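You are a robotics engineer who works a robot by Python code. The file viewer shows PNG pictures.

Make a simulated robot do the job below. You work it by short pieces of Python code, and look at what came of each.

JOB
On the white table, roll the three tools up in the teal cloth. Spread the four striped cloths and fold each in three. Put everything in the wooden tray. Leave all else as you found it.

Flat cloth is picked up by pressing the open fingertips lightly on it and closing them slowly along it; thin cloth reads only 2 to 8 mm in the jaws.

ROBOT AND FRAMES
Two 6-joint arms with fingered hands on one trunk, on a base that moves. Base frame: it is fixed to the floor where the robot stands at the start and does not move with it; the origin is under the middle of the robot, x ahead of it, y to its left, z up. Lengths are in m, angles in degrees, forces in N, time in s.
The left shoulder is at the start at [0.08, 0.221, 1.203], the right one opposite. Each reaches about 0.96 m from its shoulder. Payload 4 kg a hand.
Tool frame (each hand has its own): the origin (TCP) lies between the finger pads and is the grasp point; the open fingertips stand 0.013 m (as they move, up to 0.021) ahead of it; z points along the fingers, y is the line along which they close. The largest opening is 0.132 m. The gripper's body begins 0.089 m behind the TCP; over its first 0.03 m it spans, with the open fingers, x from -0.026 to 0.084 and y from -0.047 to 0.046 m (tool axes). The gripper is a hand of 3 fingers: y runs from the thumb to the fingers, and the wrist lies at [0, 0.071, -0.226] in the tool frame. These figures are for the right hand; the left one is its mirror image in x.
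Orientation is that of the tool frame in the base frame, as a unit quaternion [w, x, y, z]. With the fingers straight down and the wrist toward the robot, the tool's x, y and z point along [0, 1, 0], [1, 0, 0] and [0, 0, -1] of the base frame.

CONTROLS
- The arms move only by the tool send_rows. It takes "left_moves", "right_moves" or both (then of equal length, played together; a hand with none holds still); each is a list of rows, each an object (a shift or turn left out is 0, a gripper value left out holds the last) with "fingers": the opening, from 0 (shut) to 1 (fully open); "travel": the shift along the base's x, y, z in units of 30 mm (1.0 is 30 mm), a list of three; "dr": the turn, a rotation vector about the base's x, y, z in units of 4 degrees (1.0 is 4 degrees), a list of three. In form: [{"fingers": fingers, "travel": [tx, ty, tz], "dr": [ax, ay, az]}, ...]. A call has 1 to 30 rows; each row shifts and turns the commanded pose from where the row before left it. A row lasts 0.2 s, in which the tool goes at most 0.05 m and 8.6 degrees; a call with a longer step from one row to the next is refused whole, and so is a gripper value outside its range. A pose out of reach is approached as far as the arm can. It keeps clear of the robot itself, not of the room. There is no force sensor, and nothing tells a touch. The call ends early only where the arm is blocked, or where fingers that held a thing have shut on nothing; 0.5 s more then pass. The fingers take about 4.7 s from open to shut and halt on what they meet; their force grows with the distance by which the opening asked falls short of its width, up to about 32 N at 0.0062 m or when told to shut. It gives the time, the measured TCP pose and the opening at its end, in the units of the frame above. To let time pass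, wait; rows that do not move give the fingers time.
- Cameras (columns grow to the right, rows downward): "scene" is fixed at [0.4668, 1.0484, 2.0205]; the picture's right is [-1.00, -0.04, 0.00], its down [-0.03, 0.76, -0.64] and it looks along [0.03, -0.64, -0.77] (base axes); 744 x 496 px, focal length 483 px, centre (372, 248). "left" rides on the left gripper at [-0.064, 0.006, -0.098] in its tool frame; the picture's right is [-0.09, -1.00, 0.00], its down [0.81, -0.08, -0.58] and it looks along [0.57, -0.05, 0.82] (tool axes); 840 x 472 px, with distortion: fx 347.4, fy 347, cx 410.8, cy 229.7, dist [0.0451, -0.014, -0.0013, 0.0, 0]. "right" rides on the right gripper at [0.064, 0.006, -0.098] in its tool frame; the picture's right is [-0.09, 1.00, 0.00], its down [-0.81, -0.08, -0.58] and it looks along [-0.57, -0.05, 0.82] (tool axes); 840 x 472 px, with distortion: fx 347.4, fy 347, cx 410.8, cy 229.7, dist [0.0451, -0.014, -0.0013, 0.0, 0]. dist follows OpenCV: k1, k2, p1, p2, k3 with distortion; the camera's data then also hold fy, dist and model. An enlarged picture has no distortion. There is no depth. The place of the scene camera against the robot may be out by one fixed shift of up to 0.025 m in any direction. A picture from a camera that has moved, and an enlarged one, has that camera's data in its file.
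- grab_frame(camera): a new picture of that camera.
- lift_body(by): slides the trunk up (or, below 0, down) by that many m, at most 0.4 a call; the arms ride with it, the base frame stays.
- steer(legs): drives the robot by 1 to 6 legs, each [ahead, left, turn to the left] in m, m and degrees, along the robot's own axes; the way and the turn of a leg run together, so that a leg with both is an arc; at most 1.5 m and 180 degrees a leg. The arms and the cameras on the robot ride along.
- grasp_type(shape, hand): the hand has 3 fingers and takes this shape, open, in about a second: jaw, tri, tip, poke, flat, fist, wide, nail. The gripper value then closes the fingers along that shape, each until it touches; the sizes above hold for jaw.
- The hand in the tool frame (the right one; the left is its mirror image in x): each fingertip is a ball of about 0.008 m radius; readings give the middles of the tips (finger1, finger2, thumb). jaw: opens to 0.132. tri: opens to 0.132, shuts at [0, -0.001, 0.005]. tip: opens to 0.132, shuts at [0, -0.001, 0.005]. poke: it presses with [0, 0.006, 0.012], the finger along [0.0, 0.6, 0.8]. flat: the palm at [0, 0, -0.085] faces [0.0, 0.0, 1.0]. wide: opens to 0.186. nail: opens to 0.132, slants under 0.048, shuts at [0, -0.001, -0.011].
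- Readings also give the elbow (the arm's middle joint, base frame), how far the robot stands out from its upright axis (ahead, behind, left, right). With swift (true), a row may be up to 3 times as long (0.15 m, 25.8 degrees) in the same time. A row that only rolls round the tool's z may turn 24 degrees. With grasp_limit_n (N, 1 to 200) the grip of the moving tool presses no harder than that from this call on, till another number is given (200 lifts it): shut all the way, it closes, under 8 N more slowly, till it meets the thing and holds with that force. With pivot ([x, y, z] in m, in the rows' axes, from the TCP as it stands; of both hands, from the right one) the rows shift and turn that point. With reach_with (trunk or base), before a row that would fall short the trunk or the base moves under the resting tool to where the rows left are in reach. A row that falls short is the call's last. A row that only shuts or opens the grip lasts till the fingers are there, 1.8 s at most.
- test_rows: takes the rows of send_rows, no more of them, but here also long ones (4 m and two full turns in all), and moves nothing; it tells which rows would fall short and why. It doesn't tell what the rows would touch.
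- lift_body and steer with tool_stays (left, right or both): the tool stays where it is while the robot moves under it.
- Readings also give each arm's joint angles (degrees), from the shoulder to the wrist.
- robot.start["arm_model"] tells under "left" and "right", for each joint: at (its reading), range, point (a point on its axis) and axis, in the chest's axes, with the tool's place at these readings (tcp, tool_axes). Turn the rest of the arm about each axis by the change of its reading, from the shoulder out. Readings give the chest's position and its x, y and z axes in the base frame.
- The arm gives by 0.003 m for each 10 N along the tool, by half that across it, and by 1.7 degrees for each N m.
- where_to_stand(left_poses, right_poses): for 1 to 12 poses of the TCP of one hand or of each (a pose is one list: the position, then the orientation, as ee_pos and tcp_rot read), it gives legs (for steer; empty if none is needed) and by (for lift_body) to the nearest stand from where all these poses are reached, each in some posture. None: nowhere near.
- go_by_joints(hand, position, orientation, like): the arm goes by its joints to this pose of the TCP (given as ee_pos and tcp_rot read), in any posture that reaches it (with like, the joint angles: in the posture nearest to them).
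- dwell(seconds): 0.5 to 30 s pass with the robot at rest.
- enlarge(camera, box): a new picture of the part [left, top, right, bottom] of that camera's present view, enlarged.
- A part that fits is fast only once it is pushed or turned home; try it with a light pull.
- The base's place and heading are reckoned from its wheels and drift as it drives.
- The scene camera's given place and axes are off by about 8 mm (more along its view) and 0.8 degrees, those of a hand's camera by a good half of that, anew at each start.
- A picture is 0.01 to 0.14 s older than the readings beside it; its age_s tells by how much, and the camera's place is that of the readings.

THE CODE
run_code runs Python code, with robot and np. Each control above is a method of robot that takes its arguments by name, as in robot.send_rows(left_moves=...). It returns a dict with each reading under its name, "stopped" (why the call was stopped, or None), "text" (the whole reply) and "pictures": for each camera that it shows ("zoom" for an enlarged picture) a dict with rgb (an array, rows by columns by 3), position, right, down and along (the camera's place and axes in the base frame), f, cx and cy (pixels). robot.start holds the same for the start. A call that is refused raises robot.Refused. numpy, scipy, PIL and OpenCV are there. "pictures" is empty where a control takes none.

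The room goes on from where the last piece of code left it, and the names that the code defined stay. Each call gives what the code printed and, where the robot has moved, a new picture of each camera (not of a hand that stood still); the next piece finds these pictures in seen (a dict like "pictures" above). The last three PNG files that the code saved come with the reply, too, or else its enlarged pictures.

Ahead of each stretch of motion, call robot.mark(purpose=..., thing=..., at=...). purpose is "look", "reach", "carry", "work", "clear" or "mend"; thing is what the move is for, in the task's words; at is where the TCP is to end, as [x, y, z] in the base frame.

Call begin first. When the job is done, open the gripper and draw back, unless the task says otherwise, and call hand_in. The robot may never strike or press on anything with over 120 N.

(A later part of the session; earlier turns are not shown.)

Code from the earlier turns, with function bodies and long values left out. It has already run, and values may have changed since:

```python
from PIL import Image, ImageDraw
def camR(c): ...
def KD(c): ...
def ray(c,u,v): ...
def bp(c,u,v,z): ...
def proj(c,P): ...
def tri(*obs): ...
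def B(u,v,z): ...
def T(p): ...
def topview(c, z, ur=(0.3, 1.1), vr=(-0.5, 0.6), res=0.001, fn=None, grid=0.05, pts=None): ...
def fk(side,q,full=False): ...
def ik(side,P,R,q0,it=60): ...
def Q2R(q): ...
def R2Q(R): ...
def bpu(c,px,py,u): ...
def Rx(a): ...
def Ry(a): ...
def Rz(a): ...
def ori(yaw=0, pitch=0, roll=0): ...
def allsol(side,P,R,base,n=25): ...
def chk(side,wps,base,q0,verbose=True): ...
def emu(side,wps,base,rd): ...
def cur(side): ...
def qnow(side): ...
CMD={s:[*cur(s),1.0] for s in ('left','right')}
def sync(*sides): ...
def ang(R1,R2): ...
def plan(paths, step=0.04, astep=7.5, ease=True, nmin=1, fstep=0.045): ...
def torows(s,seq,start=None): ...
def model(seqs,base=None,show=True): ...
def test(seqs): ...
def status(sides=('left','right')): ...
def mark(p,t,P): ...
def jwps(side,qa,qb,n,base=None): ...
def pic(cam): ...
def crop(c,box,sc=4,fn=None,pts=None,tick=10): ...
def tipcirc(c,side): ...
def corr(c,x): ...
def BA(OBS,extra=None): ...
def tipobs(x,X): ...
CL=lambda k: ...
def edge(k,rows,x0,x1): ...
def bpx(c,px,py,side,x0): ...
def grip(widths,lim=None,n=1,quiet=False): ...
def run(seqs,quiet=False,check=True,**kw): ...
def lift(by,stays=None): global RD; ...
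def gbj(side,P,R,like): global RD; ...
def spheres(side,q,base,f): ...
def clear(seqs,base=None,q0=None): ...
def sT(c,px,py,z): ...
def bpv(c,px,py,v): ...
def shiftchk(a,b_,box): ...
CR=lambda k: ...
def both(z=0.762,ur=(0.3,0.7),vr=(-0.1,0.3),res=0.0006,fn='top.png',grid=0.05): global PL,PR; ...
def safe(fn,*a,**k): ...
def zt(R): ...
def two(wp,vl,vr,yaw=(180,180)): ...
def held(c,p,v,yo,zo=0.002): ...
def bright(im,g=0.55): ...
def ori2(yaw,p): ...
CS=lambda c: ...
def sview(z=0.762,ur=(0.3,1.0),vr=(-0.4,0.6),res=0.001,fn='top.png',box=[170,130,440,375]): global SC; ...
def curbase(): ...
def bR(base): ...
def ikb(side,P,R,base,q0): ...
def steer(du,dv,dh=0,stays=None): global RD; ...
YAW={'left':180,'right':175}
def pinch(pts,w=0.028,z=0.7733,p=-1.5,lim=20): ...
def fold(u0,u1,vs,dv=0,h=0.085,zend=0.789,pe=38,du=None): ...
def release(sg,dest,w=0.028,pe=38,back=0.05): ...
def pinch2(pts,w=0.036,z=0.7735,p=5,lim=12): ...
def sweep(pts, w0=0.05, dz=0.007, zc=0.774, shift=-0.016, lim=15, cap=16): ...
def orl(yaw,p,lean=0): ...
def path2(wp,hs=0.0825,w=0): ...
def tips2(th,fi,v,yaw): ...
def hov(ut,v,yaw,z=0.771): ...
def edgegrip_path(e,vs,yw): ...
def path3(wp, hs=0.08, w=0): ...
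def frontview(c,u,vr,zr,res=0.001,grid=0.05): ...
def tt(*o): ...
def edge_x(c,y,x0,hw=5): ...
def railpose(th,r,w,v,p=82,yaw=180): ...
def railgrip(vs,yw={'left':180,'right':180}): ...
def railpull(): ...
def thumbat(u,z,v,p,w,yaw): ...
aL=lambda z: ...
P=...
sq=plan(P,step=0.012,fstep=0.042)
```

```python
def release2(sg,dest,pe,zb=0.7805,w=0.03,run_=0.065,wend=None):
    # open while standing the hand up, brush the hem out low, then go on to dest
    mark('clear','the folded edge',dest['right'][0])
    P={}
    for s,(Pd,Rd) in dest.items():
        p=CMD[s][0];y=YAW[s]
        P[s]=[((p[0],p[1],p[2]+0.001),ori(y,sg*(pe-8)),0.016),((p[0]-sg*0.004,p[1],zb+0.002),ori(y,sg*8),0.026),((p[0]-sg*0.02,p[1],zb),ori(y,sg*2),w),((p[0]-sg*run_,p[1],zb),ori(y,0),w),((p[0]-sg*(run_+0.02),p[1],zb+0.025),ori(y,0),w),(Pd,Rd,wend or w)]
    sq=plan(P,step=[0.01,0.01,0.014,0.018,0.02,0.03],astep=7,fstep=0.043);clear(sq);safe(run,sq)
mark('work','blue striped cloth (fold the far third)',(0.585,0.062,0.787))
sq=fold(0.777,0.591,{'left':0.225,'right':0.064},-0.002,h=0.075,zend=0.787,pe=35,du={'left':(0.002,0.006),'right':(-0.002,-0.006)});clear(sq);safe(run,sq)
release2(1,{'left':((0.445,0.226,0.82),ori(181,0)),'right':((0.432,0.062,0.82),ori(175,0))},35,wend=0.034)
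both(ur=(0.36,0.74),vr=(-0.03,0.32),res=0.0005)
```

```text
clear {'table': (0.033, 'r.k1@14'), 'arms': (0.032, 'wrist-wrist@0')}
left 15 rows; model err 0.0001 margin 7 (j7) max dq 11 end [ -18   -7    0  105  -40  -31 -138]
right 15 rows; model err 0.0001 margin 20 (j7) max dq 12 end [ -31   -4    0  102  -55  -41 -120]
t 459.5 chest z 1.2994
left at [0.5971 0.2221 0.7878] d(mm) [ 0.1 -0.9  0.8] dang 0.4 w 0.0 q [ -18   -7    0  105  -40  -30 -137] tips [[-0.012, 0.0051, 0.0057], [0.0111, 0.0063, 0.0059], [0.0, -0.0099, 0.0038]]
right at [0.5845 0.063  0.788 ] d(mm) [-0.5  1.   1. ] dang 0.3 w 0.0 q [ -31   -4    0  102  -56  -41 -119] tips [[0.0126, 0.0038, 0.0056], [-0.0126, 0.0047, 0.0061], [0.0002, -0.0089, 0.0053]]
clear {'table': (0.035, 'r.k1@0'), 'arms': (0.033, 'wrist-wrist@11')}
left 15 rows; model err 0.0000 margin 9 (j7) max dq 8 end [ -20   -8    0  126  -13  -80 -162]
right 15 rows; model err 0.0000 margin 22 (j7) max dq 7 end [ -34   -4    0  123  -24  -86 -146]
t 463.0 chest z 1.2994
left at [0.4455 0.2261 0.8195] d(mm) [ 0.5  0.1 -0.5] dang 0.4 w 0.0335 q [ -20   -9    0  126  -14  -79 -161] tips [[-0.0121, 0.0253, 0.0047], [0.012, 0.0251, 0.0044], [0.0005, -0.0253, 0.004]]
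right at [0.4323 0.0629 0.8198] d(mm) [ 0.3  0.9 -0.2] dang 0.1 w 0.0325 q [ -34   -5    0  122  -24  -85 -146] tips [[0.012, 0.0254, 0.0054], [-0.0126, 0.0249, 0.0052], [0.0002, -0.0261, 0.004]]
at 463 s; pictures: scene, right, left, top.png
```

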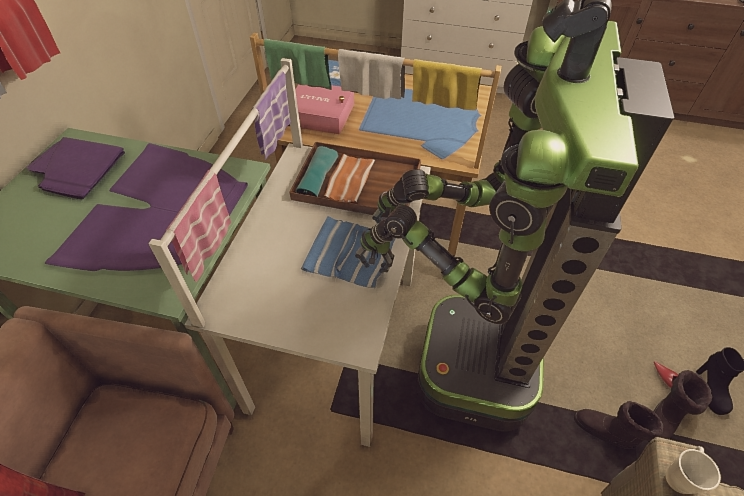

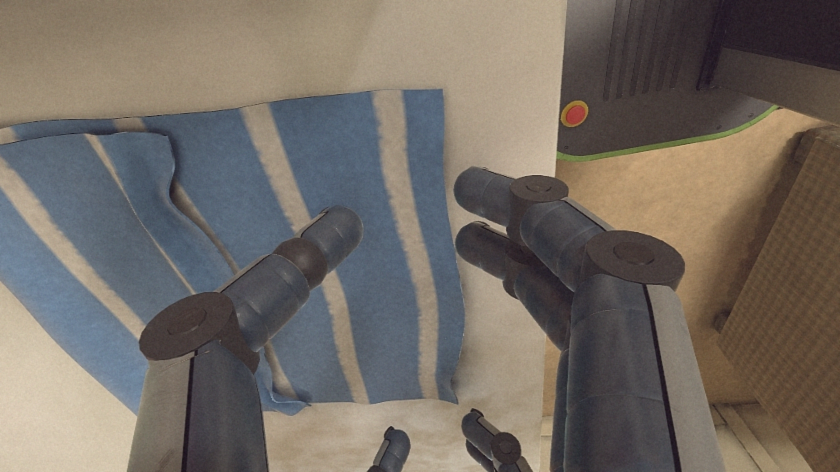

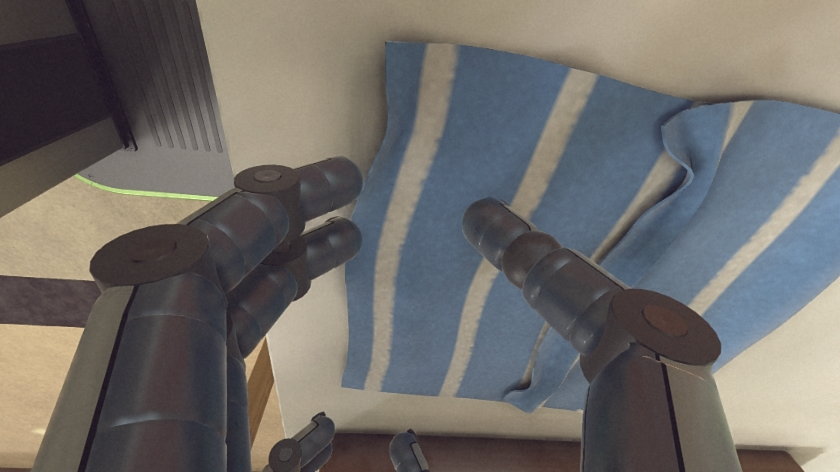

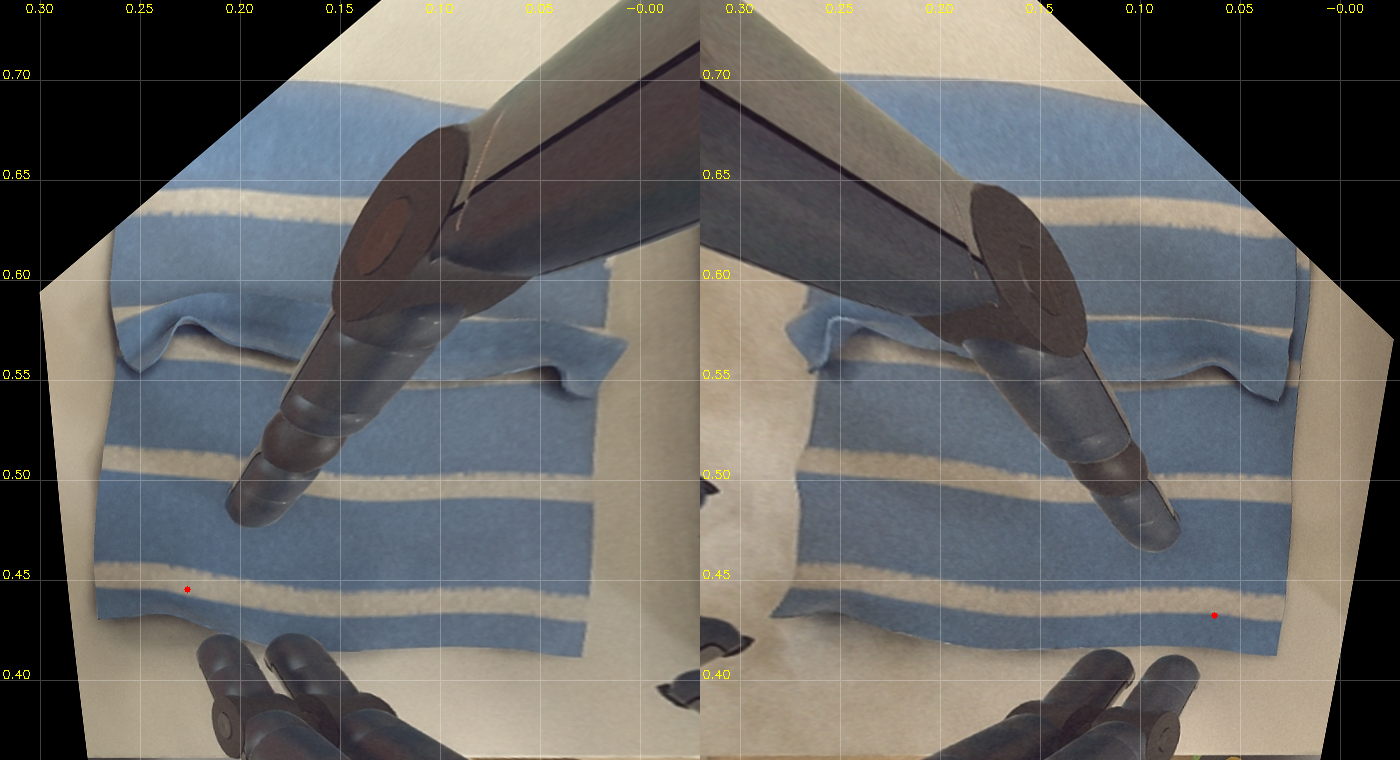

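```python
mark('reach','near hem of the blue striped cloth',(0.433,0.069,0.773))
YAW['left']=181
pinch({'left':(0.448,0.232),'right':(0.433,0.069)},w=0.034,z=0.7732,p=-1.5)
both(ur=(0.38,0.74),vr=(-0.03,0.32),res=0.0006)
SC=CS(robot.enlarge(camera='scene',box=[280,200,410,300])['pictures']['zoom']);topview(SC,0.766,(0.36,0.74),(-0.05,0.33),0.0006,fn='s.png');
```

```text
clear {'arms': (0.036, 'wrist-wrist@2')}
left 6 rows; model err 0.0001 margin 10 (j7) max dq 2 end [ -18   -9    0  120  -12  -74 -161]
right 6 rows; model err 0.0001 margin 26 (j4) max dq 2 end [ -34   -5    0  115  -24  -80 -143]
t 464.7 chest z 1.2996
left at [0.4479 0.2316 0.7745] d(mm) [-0.1 -0.4  1.3] dang 0.1 w 0.0338 q [ -18  -10    0  119  -13  -73 -161] tips [[-0.0121, 0.0253, 0.0047], [0.012, 0.0251, 0.0044], [0.0005, -0.0253, 0.004]]
right at [0.4332 0.0697 0.7749] d(mm) [0.2 0.7 1.7] dang 0.2 w 0.0329 q [ -34   -5    0  115  -24  -79 -143] tips [[0.012, 0.0254, 0.0054], [-0.0126, 0.0249, 0.0052], [-0.0003, -0.0247, 0.0043]]
left 1 rows; model err 0.0000 margin 11 (j7) max dq 1 end [ -18   -9    0  119  -12  -74 -161]
right 1 rows; model err 0.0000 margin 29 (j7) max dq 1 end [ -34   -5    0  115  -24  -80 -143]
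t 466.9 chest z 1.2995
left at [0.4484 0.231  0.7754] d(mm) [ 0.4 -1.   2.2] dang 0.2 w 0.0 q [ -18  -10    0  119  -12  -73 -161] tips [[-0.0119, 0.0057, 0.007], [0.0123, 0.0062, 0.0058], [0.0003, -0.0097, 0.0056]]
right at [0.4334 0.0698 0.7754] d(mm) [0.4 0.8 2.2] dang 0.2 w 0.0 q [ -34   -5    0  115  -24  -79 -143] tips [[0.0124, 0.0035, 0.0055], [-0.0117, 0.0052, 0.0066], [-0.0004, -0.0104, 0.005]]
at 467 s; pictures: scene, right, left, top.png, s.png
```

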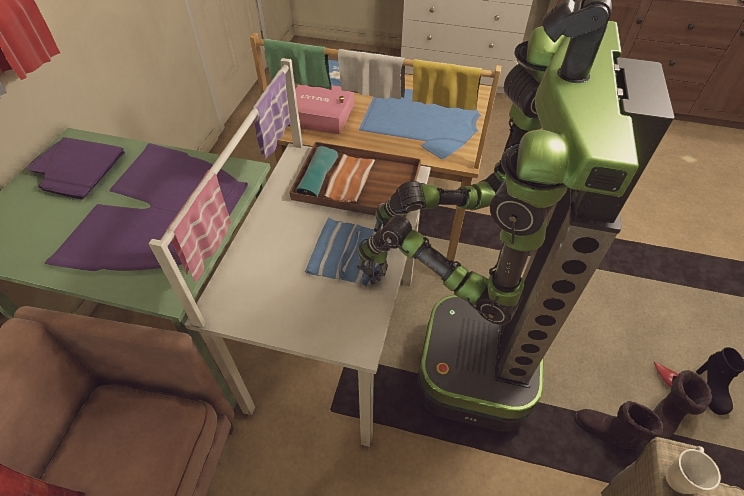

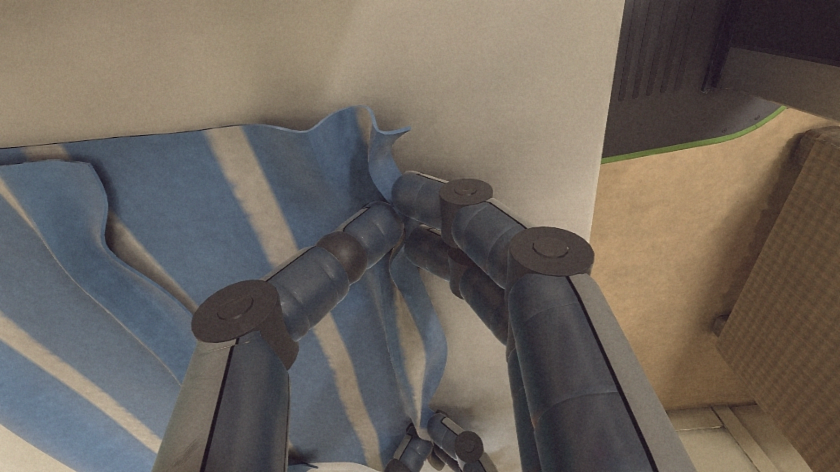

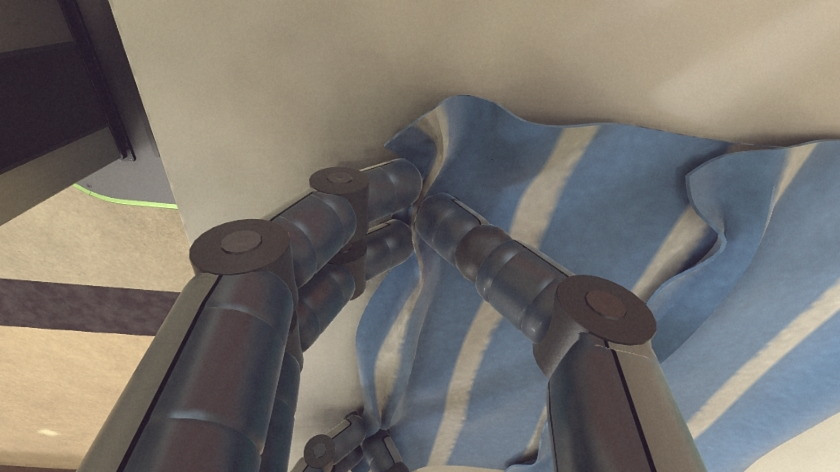

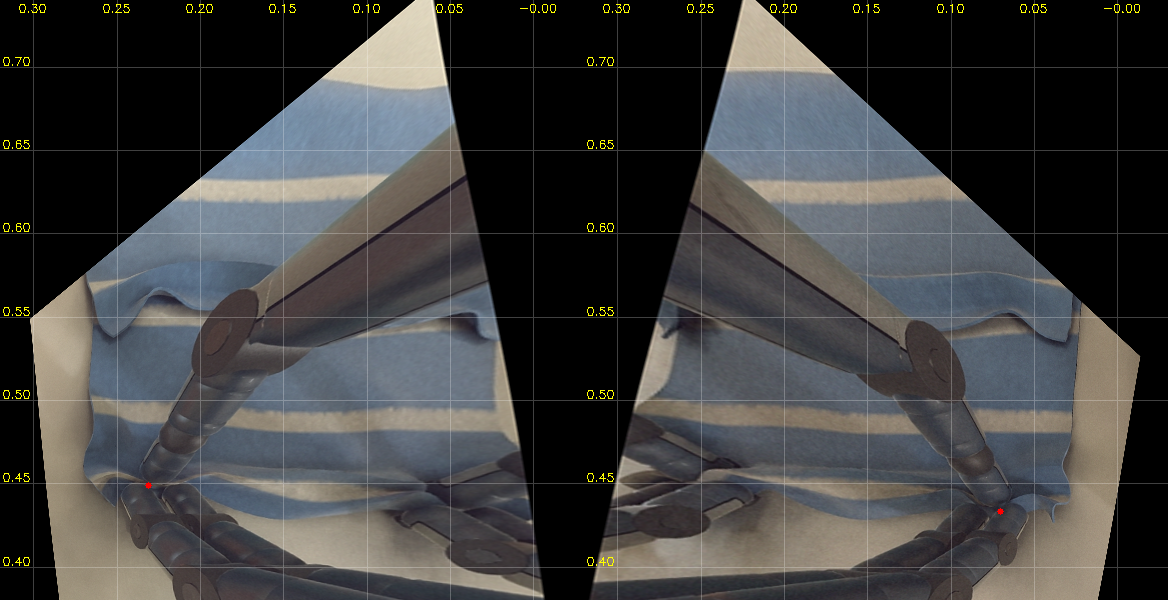

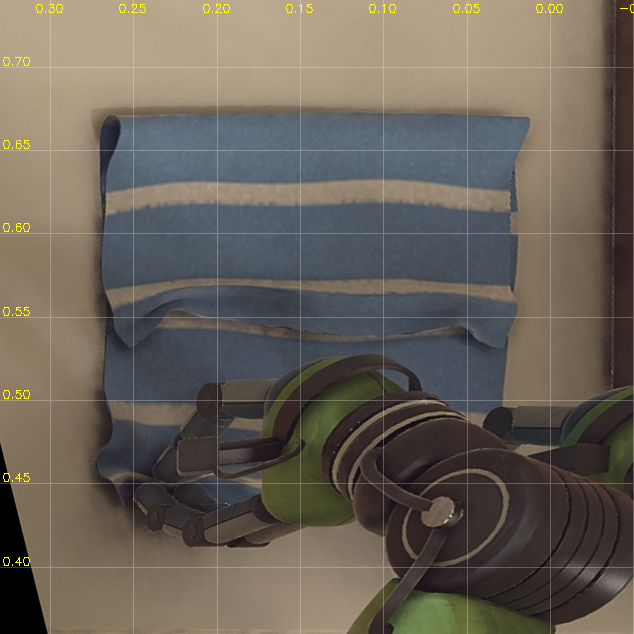

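```python
mark('work','blue striped cloth (fold the near third)',(0.653,0.065,0.793))
sq=fold(0.4405,0.65,{'left':0.232,'right':0.069},-0.004,h=0.08,zend=0.793,pe=28,du={'left':(0.0075,-0.003),'right':(-0.0075,0.003)});clear(sq);safe(run,sq)
release2(-1,{'left':((0.556,0.226,0.83),ori(181,0)),'right':((0.554,0.066,0.83),ori(176,0))},28,zb=0.785,run_=0.045,wend=0.049)
both(ur=(0.46,0.76),vr=(-0.03,0.32),res=0.0005)
c=robot.enlarge(camera='scene',box=[290,235,365,290])['pictures']['zoom'];Image.fromarray(np.clip(c['rgb']*1.3,0,255).astype(np.uint8)).save('c.png')
```

```text
clear {'table': (0.044, 'l.kt@16'), 'arms': (0.036, 'wrist-wrist@16')}
left 17 rows; model err 0.0000 margin 2 (j7) max dq 10 end [ -10   40    0   56   -3  -84 -170]
right 17 rows; model err 0.0001 margin 13 (j6) max dq 11 end [ -17   46    0   45   -7  -80 -158]
t 470.7 chest z 1.2994
left at [0.6479 0.2274 0.7924] d(mm) [ 0.9 -0.6 -0.6] dang 0.2 w 0.0 q [ -10   39    0   57   -3  -84 -169] tips [[-0.0119, 0.0057, 0.007], [0.0121, 0.0053, 0.0048], [0.0002, -0.0092, 0.0039]]
right at [0.6536 0.0659 0.7926] d(mm) [ 0.6  0.9 -0.4] dang 0.2 w 0.0 q [ -17   45    0   46   -6  -80 -158] tips [[0.0124, 0.0035, 0.0055], [-0.0114, 0.003, 0.0048], [0.0001, -0.0088, 0.0041]]
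clear {'table': (0.048, 'l.kt@0'), 'arms': (0.034, 'wrist-wrist@15')}
left 16 rows; model err 0.0000 margin 2 (j7) max dq 9 end [ -15    8    0  110  -10  -79 -166]
right 16 rows; model err 0.0000 margin 14 (j7) max dq 10 end [ -25   12    0  105  -19  -81 -154]
t 474.6 chest z 1.2994
left at [0.5567 0.2256 0.8297] d(mm) [ 0.7 -0.4 -0.3] dang 0.4 w 0.0481 q [ -15    8    0  110  -10  -78 -166] tips [[-0.0121, 0.0319, 0.0054], [0.0122, 0.0321, 0.0062], [-0.0003, -0.0332, 0.004]]
right at [0.5549 0.067  0.8293] d(mm) [ 0.9  1.  -0.7] dang 0.1 w 0.0481 q [ -25   11    0  105  -19  -80 -154] tips [[0.0116, 0.0321, 0.0052], [-0.0126, 0.0319, 0.0054], [0.0007, -0.0348, 0.0047]]
at 475 s; pictures: scene, right, left, top.png, c.png
```

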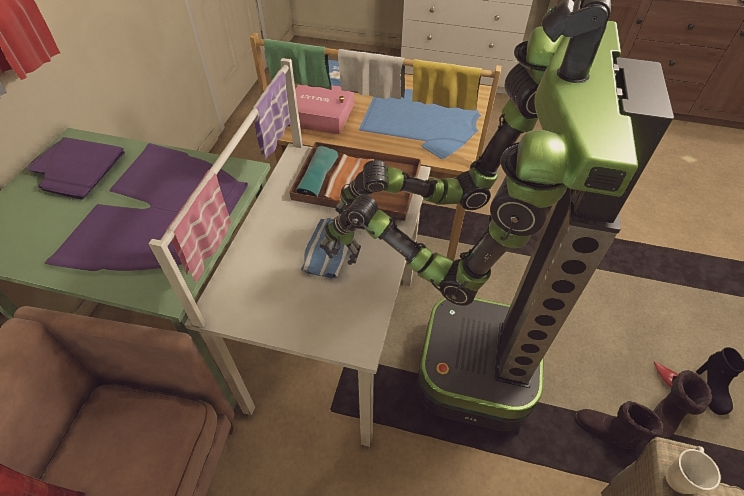

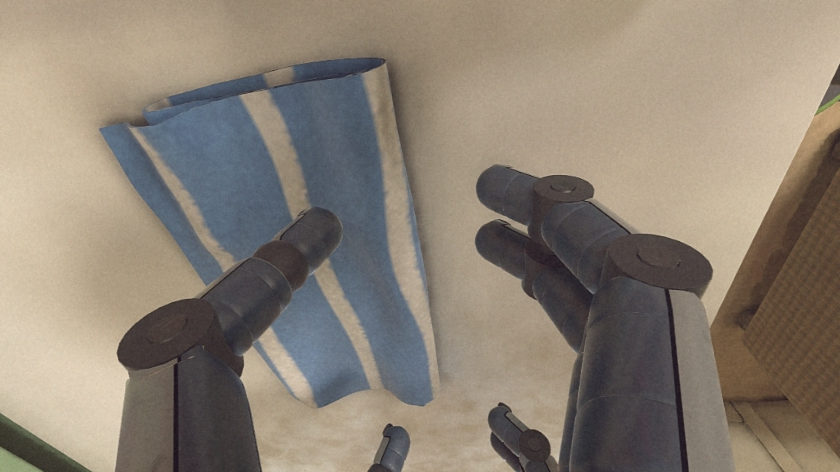

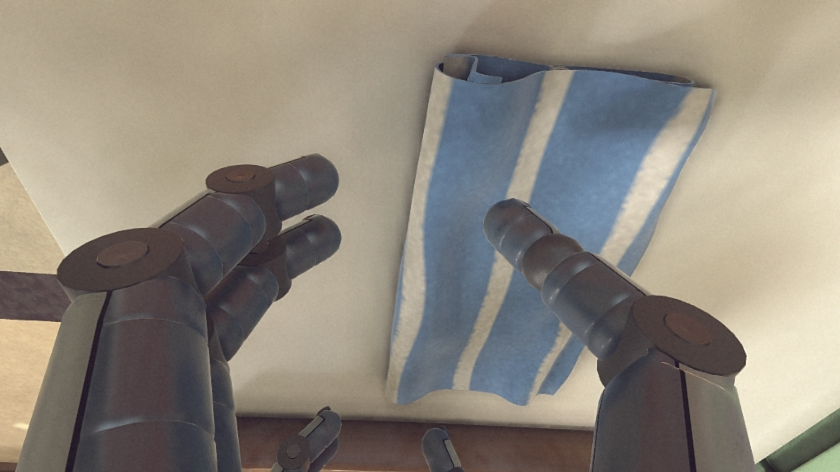

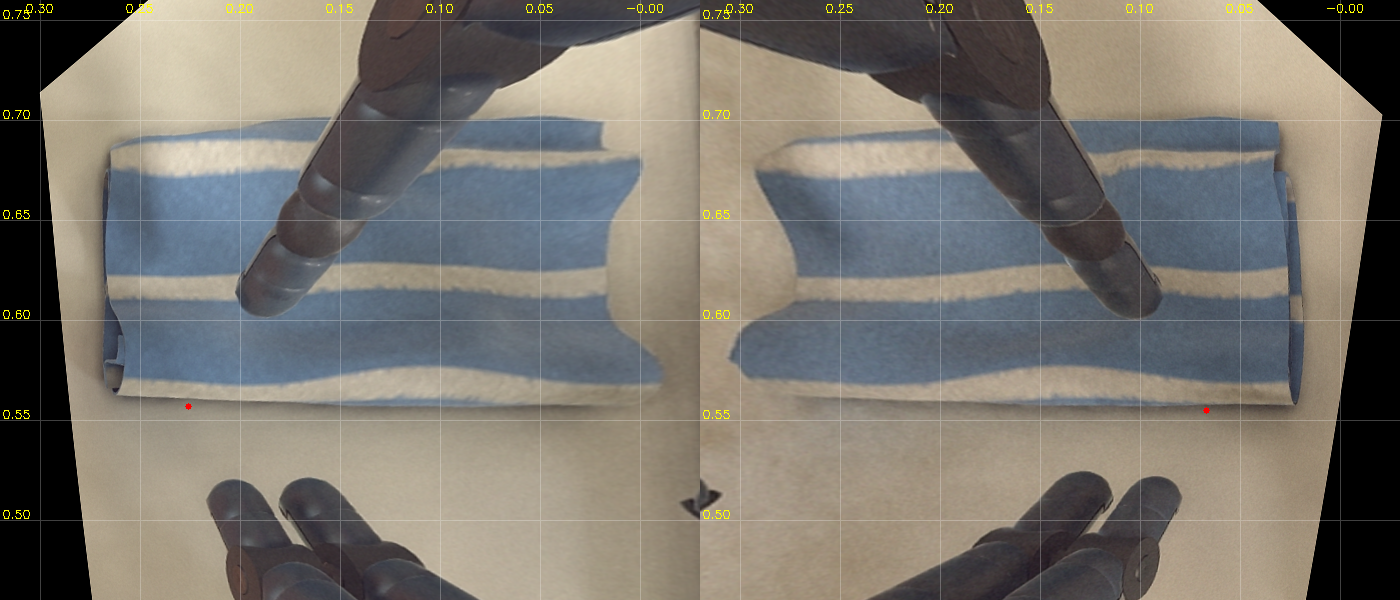

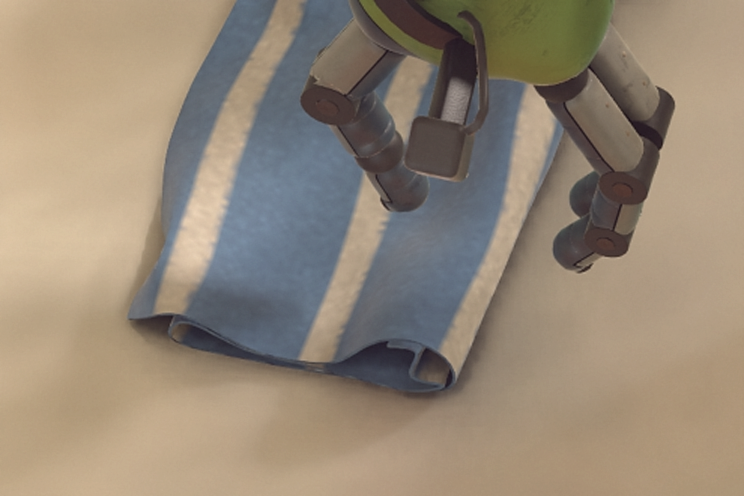

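```python
def slide_grip(ut,vs,e,yw={'left':181,'right':178},thing='folded striped cloth'):
    mark('reach',thing+' (slide to the table edge and grip)',(e-0.006,vs['right'],0.769))
    E=edgegrip_path(e,vs,yw)
    P={s:[hov(ut[s],vs[s],yw[s],0.793),hov(ut[s],vs[s],yw[s]),hov(ut[s]-0.008,vs[s],yw[s]),hov(0.48,vs[s],yw[s])]+E[s] for s in vs}
    sq=plan(P,step=[0.018,0.007,0.008,0.02,0.02,0.012,0.01,0.008,0.008],astep=6,fstep=0.036);clear(sq);safe(run,sq,grasp_limit_n=20)
vs={'left':0.225,'right':0.064};yw={'left':181,'right':178};e=0.3615
slide_grip({'left':0.604,'right':0.602},vs,e,thing='folded blue striped cloth')
c=robot.enlarge(camera='scene',box=[345,235,425,305])['pictures']['zoom'];Image.fromarray(c['rgb']).save('c.png')
```

```text
clear {'table': (0.049, 'l.k1@24'), 'arms': (0.035, 'wrist-wrist@0')}
left 28 rows; model err 0.0001 margin 6 (j7) max dq 11 end [-60 -39   0 118 -90 -60 -80]
right 28 rows; model err 0.0001 margin 17 (j7) max dq 9 end [-72 -29   0 113 -86 -73 -85]
t 480.8 chest z 1.2997
left at [0.3568 0.2247 0.7663] d(mm) [ 0.2 -0.3  2.6] dang 0.4 w 0.0127 q [-60 -39   0 117 -91 -60 -78] tips [[-0.0113, 0.0089, 0.0026], [0.0122, 0.0077, 0.0024], [-0.0001, -0.0098, 0.0007]]
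right at [0.356  0.065  0.7655] d(mm) [-0.6  1.   1.8] dang 0.3 w 0.0139 q [-72 -28   0 112 -86 -73 -84] tips [[0.0119, 0.0093, 0.0022], [-0.0133, 0.009, 0.0031], [0.0, -0.008, 0.0]]
at 481 s; pictures: scene, right, left, c.png
```

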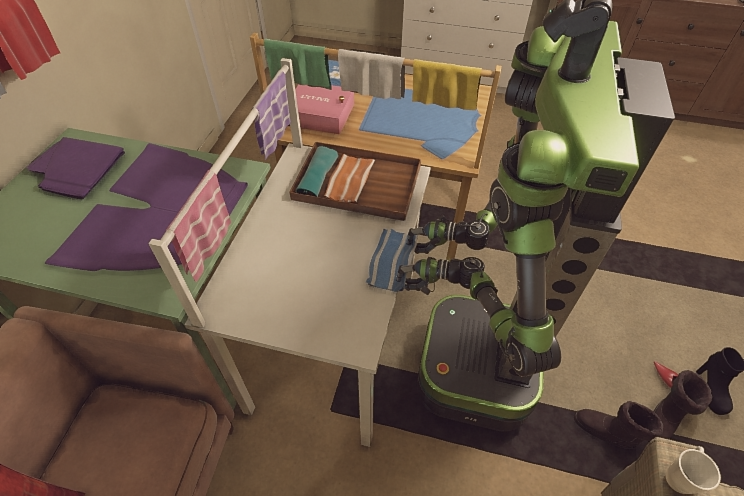

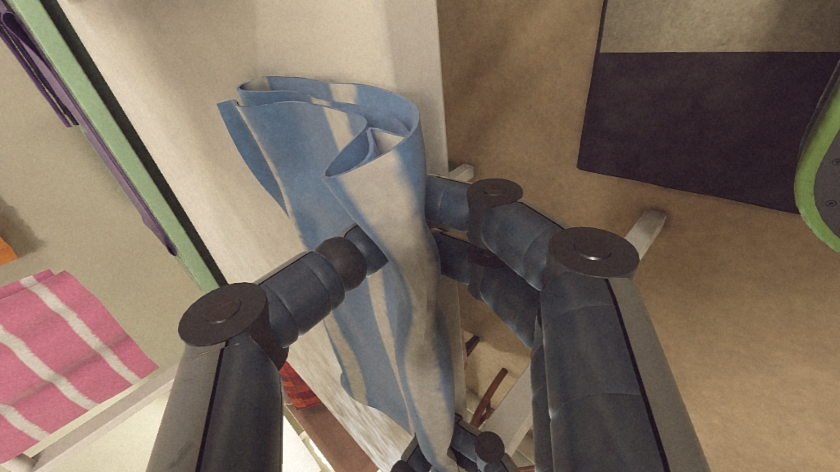

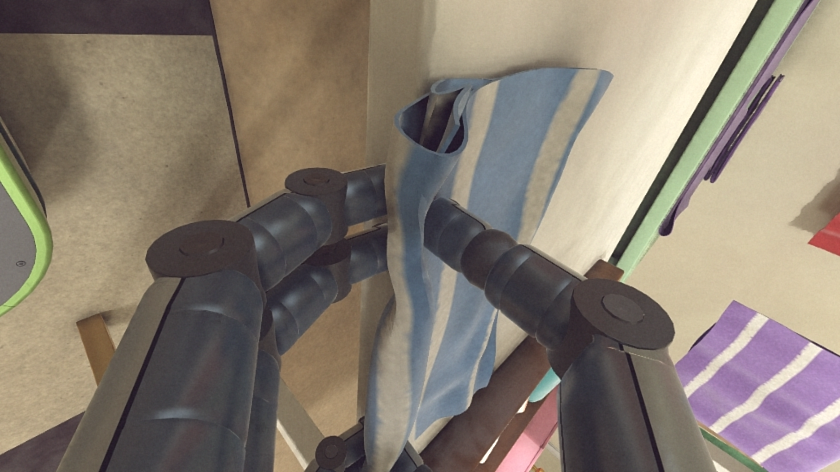

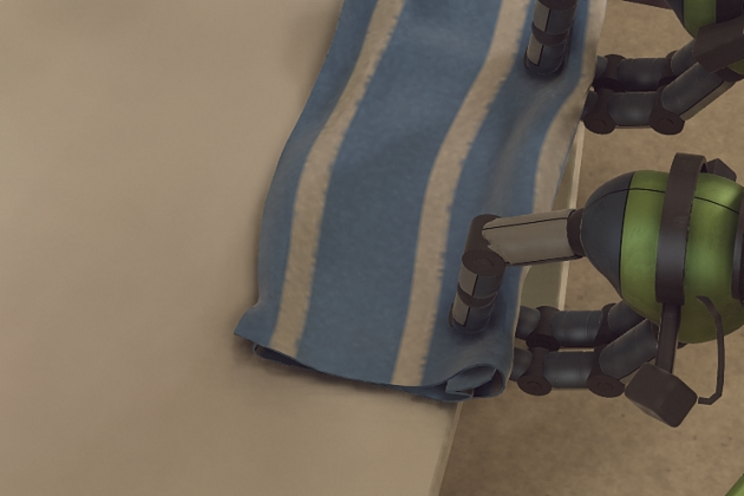

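```python
def close_lift(vs,e,thing,yw={'left':181,'right':178}):
    sq={s:[(np.array([e-0.006,vs[s],0.769]),ori(yw[s],44),0.0)] for s in vs}
    safe(run,sq,quiet=True,grasp_limit_n=20);safe(grip,{'left':0,'right':0},20)
    mark('carry',thing,(0.47,vs['right'],0.94))
    P={s:[((e-0.002,vs[s],0.80),ori(yw[s],42),0),((0.39,vs[s],0.875),ori(yw[s],36),0),((0.48,vs[s],0.94),orl({'left':181,'right':170}[s],28),0)] for s in vs}
    sq=plan(P,step=[0.012,0.022,0.026],astep=5);clear(sq);safe(run,sq)
close_lift(vs,e,'folded blue striped cloth')
c=robot.enlarge(camera='scene',box=[320,195,410,285])['pictures']['zoom'];Image.fromarray(c['rgb']).save('c.png')
```

```text
left 1 rows; model err 0.0001 margin 26 (j2) max dq 1 end [-59 -40   0 119 -89 -59 -81]
right 1 rows; model err 0.0000 margin 33 (j4) max dq 1 end [-71 -29   0 114 -85 -72 -86]
t 482.7 chest z 1.2995
left at [0.3557 0.2248 0.7692] d(mm) [ 0.2 -0.2  0.2] dang 0.4 w 0.0097 q [-60 -39   0 118 -90 -60 -80] tips [[-0.0113, 0.0089, 0.0026], [0.0122, 0.0077, 0.0024], [-0.0006, -0.0082, 0.0021]]
right at [0.3552 0.0647 0.7692] d(mm) [-0.3  0.7  0.2] dang 0.2 w 0.01 q [-72 -29   0 113 -85 -73 -85] tips [[0.0123, 0.008, 0.0028], [-0.0133, 0.009, 0.0031], [-0.0002, -0.008, 0.0008]]
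clear {'arms': (0.028, 'wrist-wrist@11')}
left 12 rows; model err 0.0001 margin 4 (j4) max dq 10 end [ -25  -12    0  141  -26  -66 -158]
right 12 rows; model err 0.0000 margin 10 (j4) max dq 7 end [ -40   -4    0  134  -44  -76 -140]
t 485.8 chest z 1.2994
left at [0.4807 0.2257 0.9397] d(mm) [ 0.7  0.7 -0.3] dang 0.2 w 0.0094 q [ -25  -13    0  141  -26  -64 -157] tips [[-0.0122, 0.0088, 0.004], [0.0122, 0.0077, 0.0024], [-0.0006, -0.0082, 0.0021]]
right at [0.4802 0.0654 0.9399] d(mm) [ 0.2  1.4 -0.1] dang 0.3 w 0.0096 q [ -40   -5    0  134  -45  -75 -138] tips [[0.0123, 0.008, 0.0028], [-0.0125, 0.0109, 0.0037], [-0.0002, -0.0074, 0.0012]]
at 486 s; pictures: scene, right, left, c.png
```

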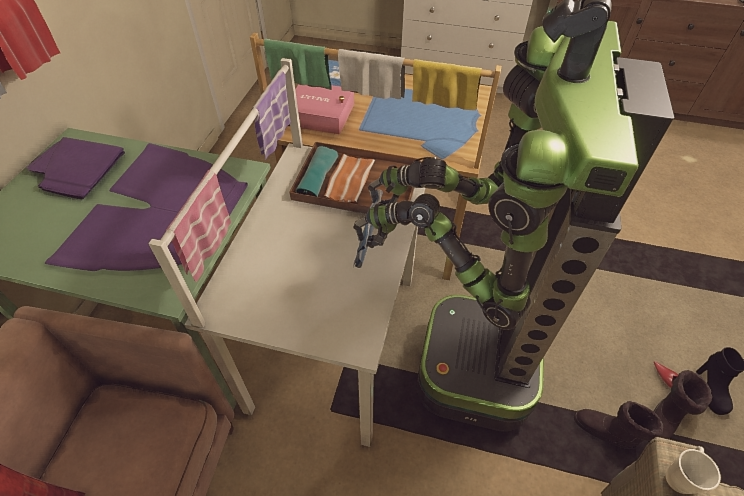

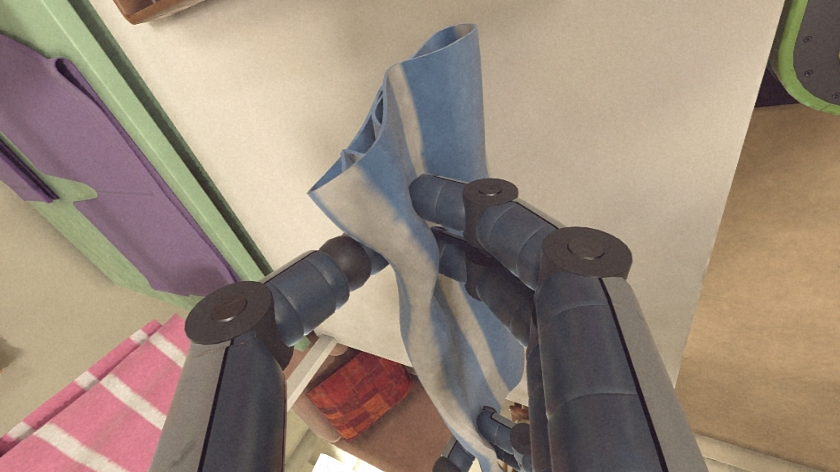

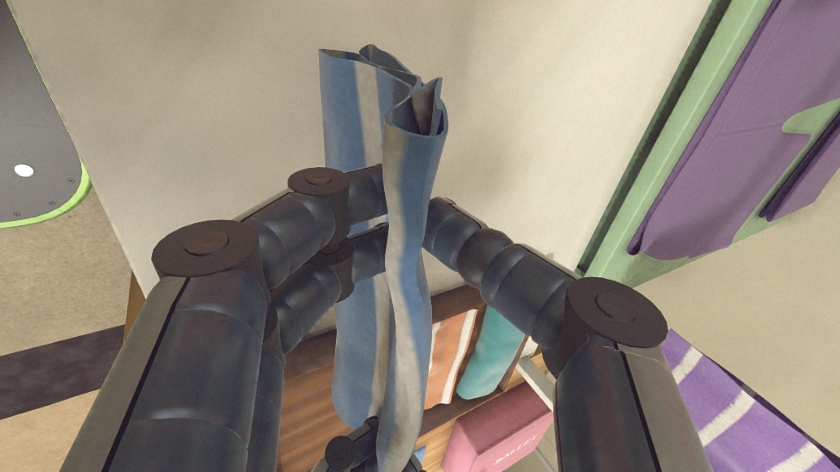

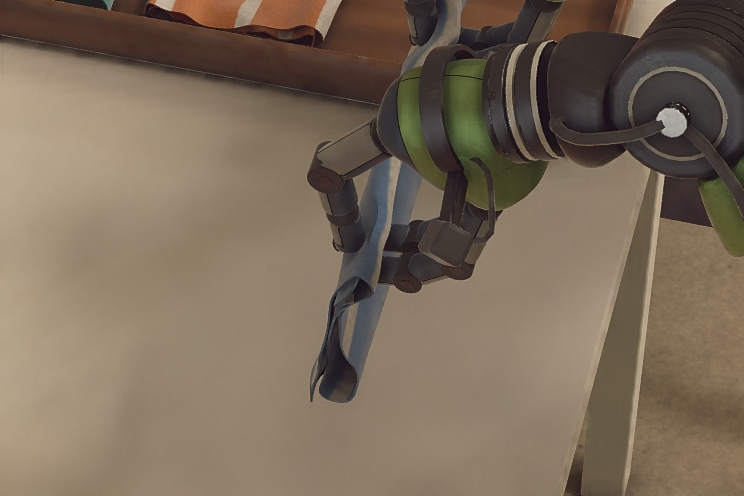

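```python
mark('carry','folded blue striped cloth to the wooden tray',(0.618,-0.276,0.806))
steer(0.03,-0.125,0)
hq=0.0805
sq=plan(path3([(0.60,-0.10,0.945,27,178,168,-4),(0.715,-0.1955,0.915,28,178,168,-8)],hq),step=0.035,astep=5);clear(sq);safe(run,sq)
both(z=0.78,ur=(0.5,0.86),vr=(-0.38,0.0),res=0.0006)
c=robot.enlarge(camera='scene',box=[290,135,400,225])['pictures']['zoom'];Image.fromarray(c['rgb']).save('c.png')
```

```text
steer None [ 0.04  -0.017  0.12   1.299] 488.1
clear {'wrail': (0.014, 'r.cam@9'), 'arms': (0.023, 'wrist-wrist@9')}
left 10 rows; model err 0.0000 margin 8 (j4) max dq 8 end [ -34   25    0   90  -32  -54 -144]
right 10 rows; model err 0.0000 margin 8 (j7) max dq 6 end [  -1   13    0  108  -19  -54 -164]
t 490.8 chest z 1.2994
left at [ 0.7145 -0.1163  0.9152] d(mm) [-0.5 -1.3  0.2] dang 0.3 w 0.0094 q [ -34   24    0   90  -32  -53 -144] tips [[-0.0122, 0.0088, 0.004], [0.0122, 0.0077, 0.0024], [0.0004, -0.0085, 0.0018]]
right at [ 0.7142 -0.2769  0.9154] d(mm) [-0.8 -0.9  0.4] dang 0.3 w 0.0096 q [  -1   12    0  109  -18  -53 -164] tips [[0.0123, 0.008, 0.0028], [-0.0125, 0.0109, 0.0037], [-0.0002, -0.0074, 0.0012]]
at 491 s; pictures: scene, right, left, top.png, c.png
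```

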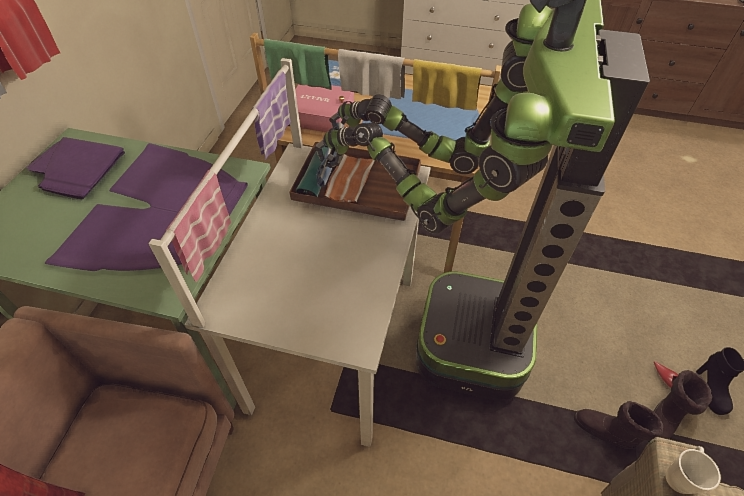

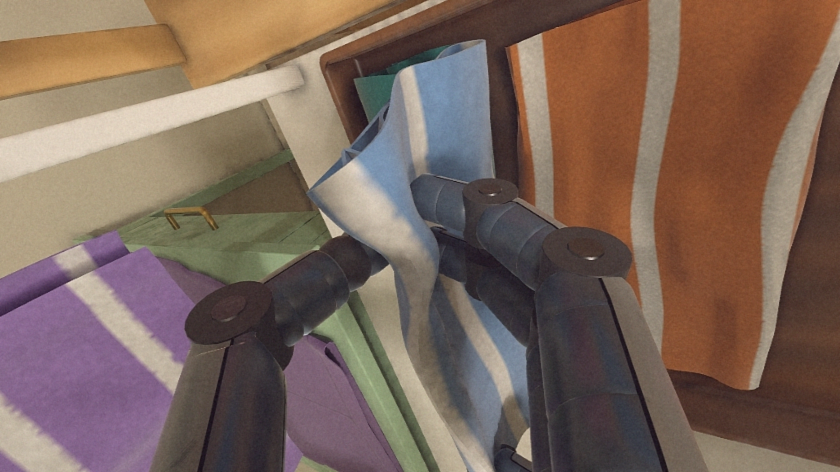

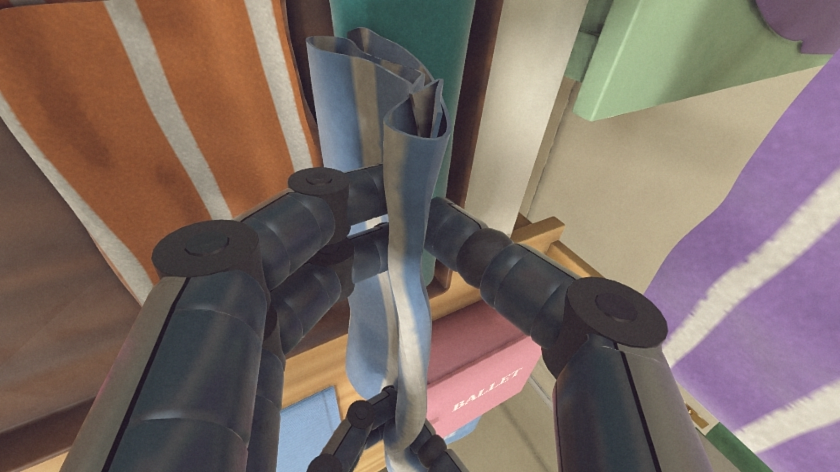

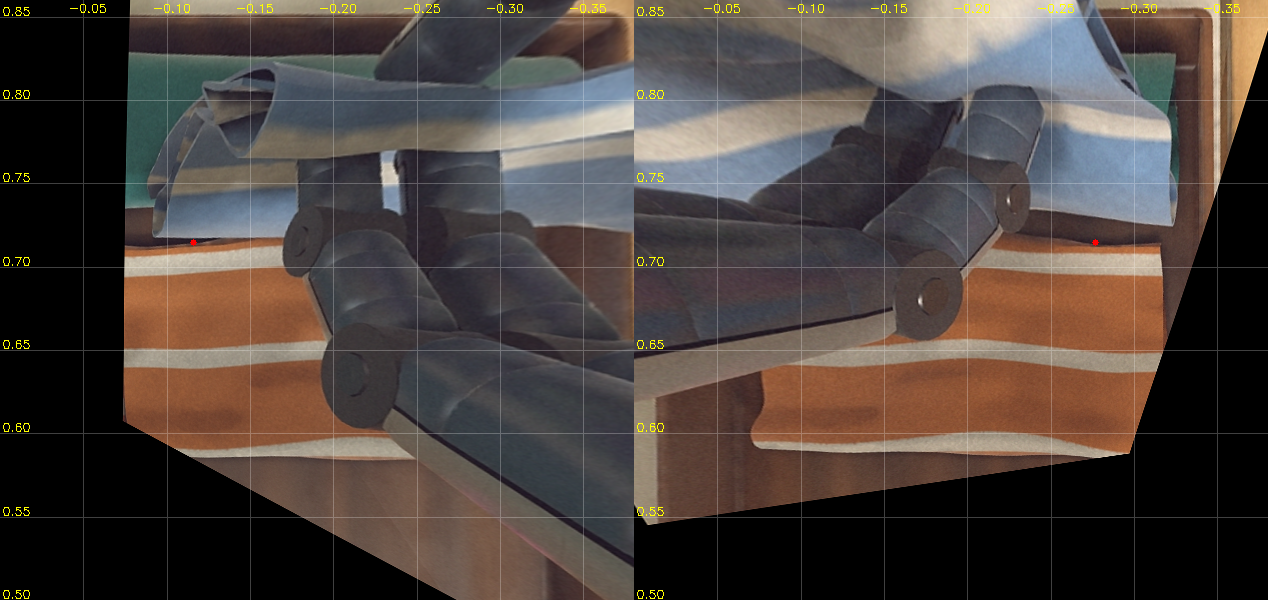

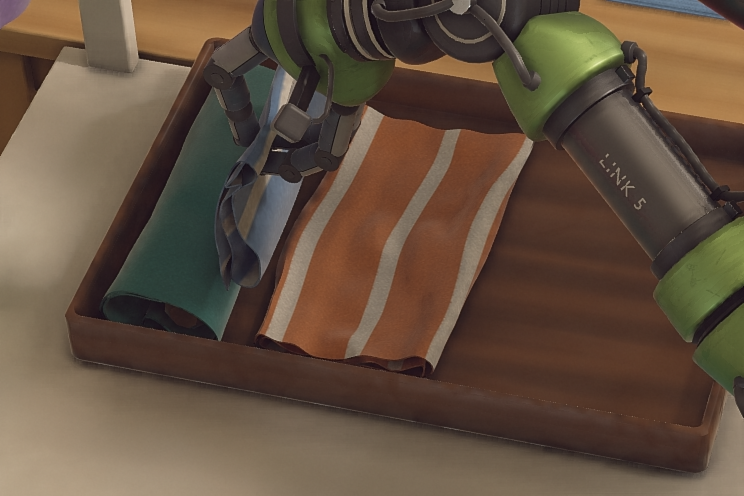

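```python
wp=[(0.706,-0.1955,0.893,29,178,168,-8),(0.69,-0.1955,0.87,31,178,168,-8),(0.652,-0.1955,0.831,35,178,170,-7),(0.619,-0.1955,0.805,40,178,171,-6)]
sq=plan(path3(wp,hq),step=[0.014,0.013,0.016,0.013],astep=5);clear(sq);safe(run,sq)
mark('clear','folded blue striped cloth',(0.60,-0.276,0.90))
sq=plan(path3([(0.619,-0.1955,0.8085,40,178,171,-6,0.024)],hq),step=0.01,fstep=0.2);safe(run,sq,quiet=True);safe(grip,{'left':0.024,'right':0.024},quiet=True)
wp=[(0.593,-0.1955,0.811,38,178,170,-6,0.026),(0.565,-0.1955,0.817,33,178,169,-6,0.03),(0.56,-0.1955,0.855,26,178,167,-5,0.034),(0.62,-0.19,0.92,26,178,166,-5,0.036)]
sq=plan(path3(wp,hq),step=[0.016,0.018,0.022,0.028],astep=5);clear(sq);safe(run,sq)
both(z=0.785,ur=(0.52,0.80),vr=(-0.37,-0.02),res=0.0005)
c=robot.enlarge(camera='scene',box=[300,145,390,220])['pictures']['zoom'];Image.fromarray(np.clip(c['rgb']*1.3,0,255).astype(np.uint8)).save('c.png')
```

```text
clear {'table': (0.045, 'l.k2@11'), 'trayL': (0.04, 'l.k2@11'), 'trayR': (0.048, 'r.f1@11'), 'wrail': (0.016, 'r.cam@0'), 'arms': (0.023, 'wrist-wrist@3')}
left 12 rows; model err 0.0000 margin 29 (j7) max dq 4 end [ -45    6    0   91  -67  -43 -110]
right 12 rows; model err 0.0000 margin 8 (j7) max dq 4 end [   1  -12    0  111  -29  -21 -149]
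t 495.2 chest z 1.2994
left at [ 0.618  -0.1152  0.8057] d(mm) [-1.  -0.2  0.7] dang 0.5 w 0.0091 q [ -45    6    0   91  -68  -42 -109] tips [[-0.0122, 0.0088, 0.004], [0.0122, 0.0077, 0.0024], [0.0001, -0.0096, 0.0022]]
right at [ 0.6179 -0.2763  0.8053] d(mm) [-1.1 -0.3  0.3] dang 0.2 w 0.0097 q [   1  -12    0  110  -31  -20 -148] tips [[0.0123, 0.008, 0.0028], [-0.0125, 0.0109, 0.0037], [-0.0002, -0.0074, 0.0012]]
clear {'table': (0.047, 'l.k2@0'), 'trayL': (0.041, 'l.k2@0'), 'wrail': (0.013, 'r.cam@9'), 'arms': (0.023, 'wrist-wrist@9')}
left 10 rows; model err 0.0000 margin 28 (j7) max dq 6 end [ -41   16    0  106  -36  -65 -144]
right 10 rows; model err 0.0000 margin 7 (j7) max dq 10 end [  -1    1    0  125  -16  -62 -165]
t 499.0 chest z 1.2994
left at [ 0.6188 -0.1096  0.9204] d(mm) [-1.2 -0.1  0.4] dang 0.2 w 0.0347 q [ -41   15    0  106  -36  -65 -143] tips [[-0.0121, 0.0255, 0.0071], [0.0111, 0.0259, 0.0051], [0.0006, -0.026, 0.0034]]
right at [ 0.6184 -0.2701  0.9212] d(mm) [-1.6  0.4  1.2] dang 0.2 w 0.0348 q [  -1    0    0  126  -16  -61 -164] tips [[0.0117, 0.0256, 0.0051], [-0.0119, 0.0251, 0.0053], [0.0007, -0.0273, 0.0038]]
at 499 s; pictures: scene, right, left, top.png, c.png
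```

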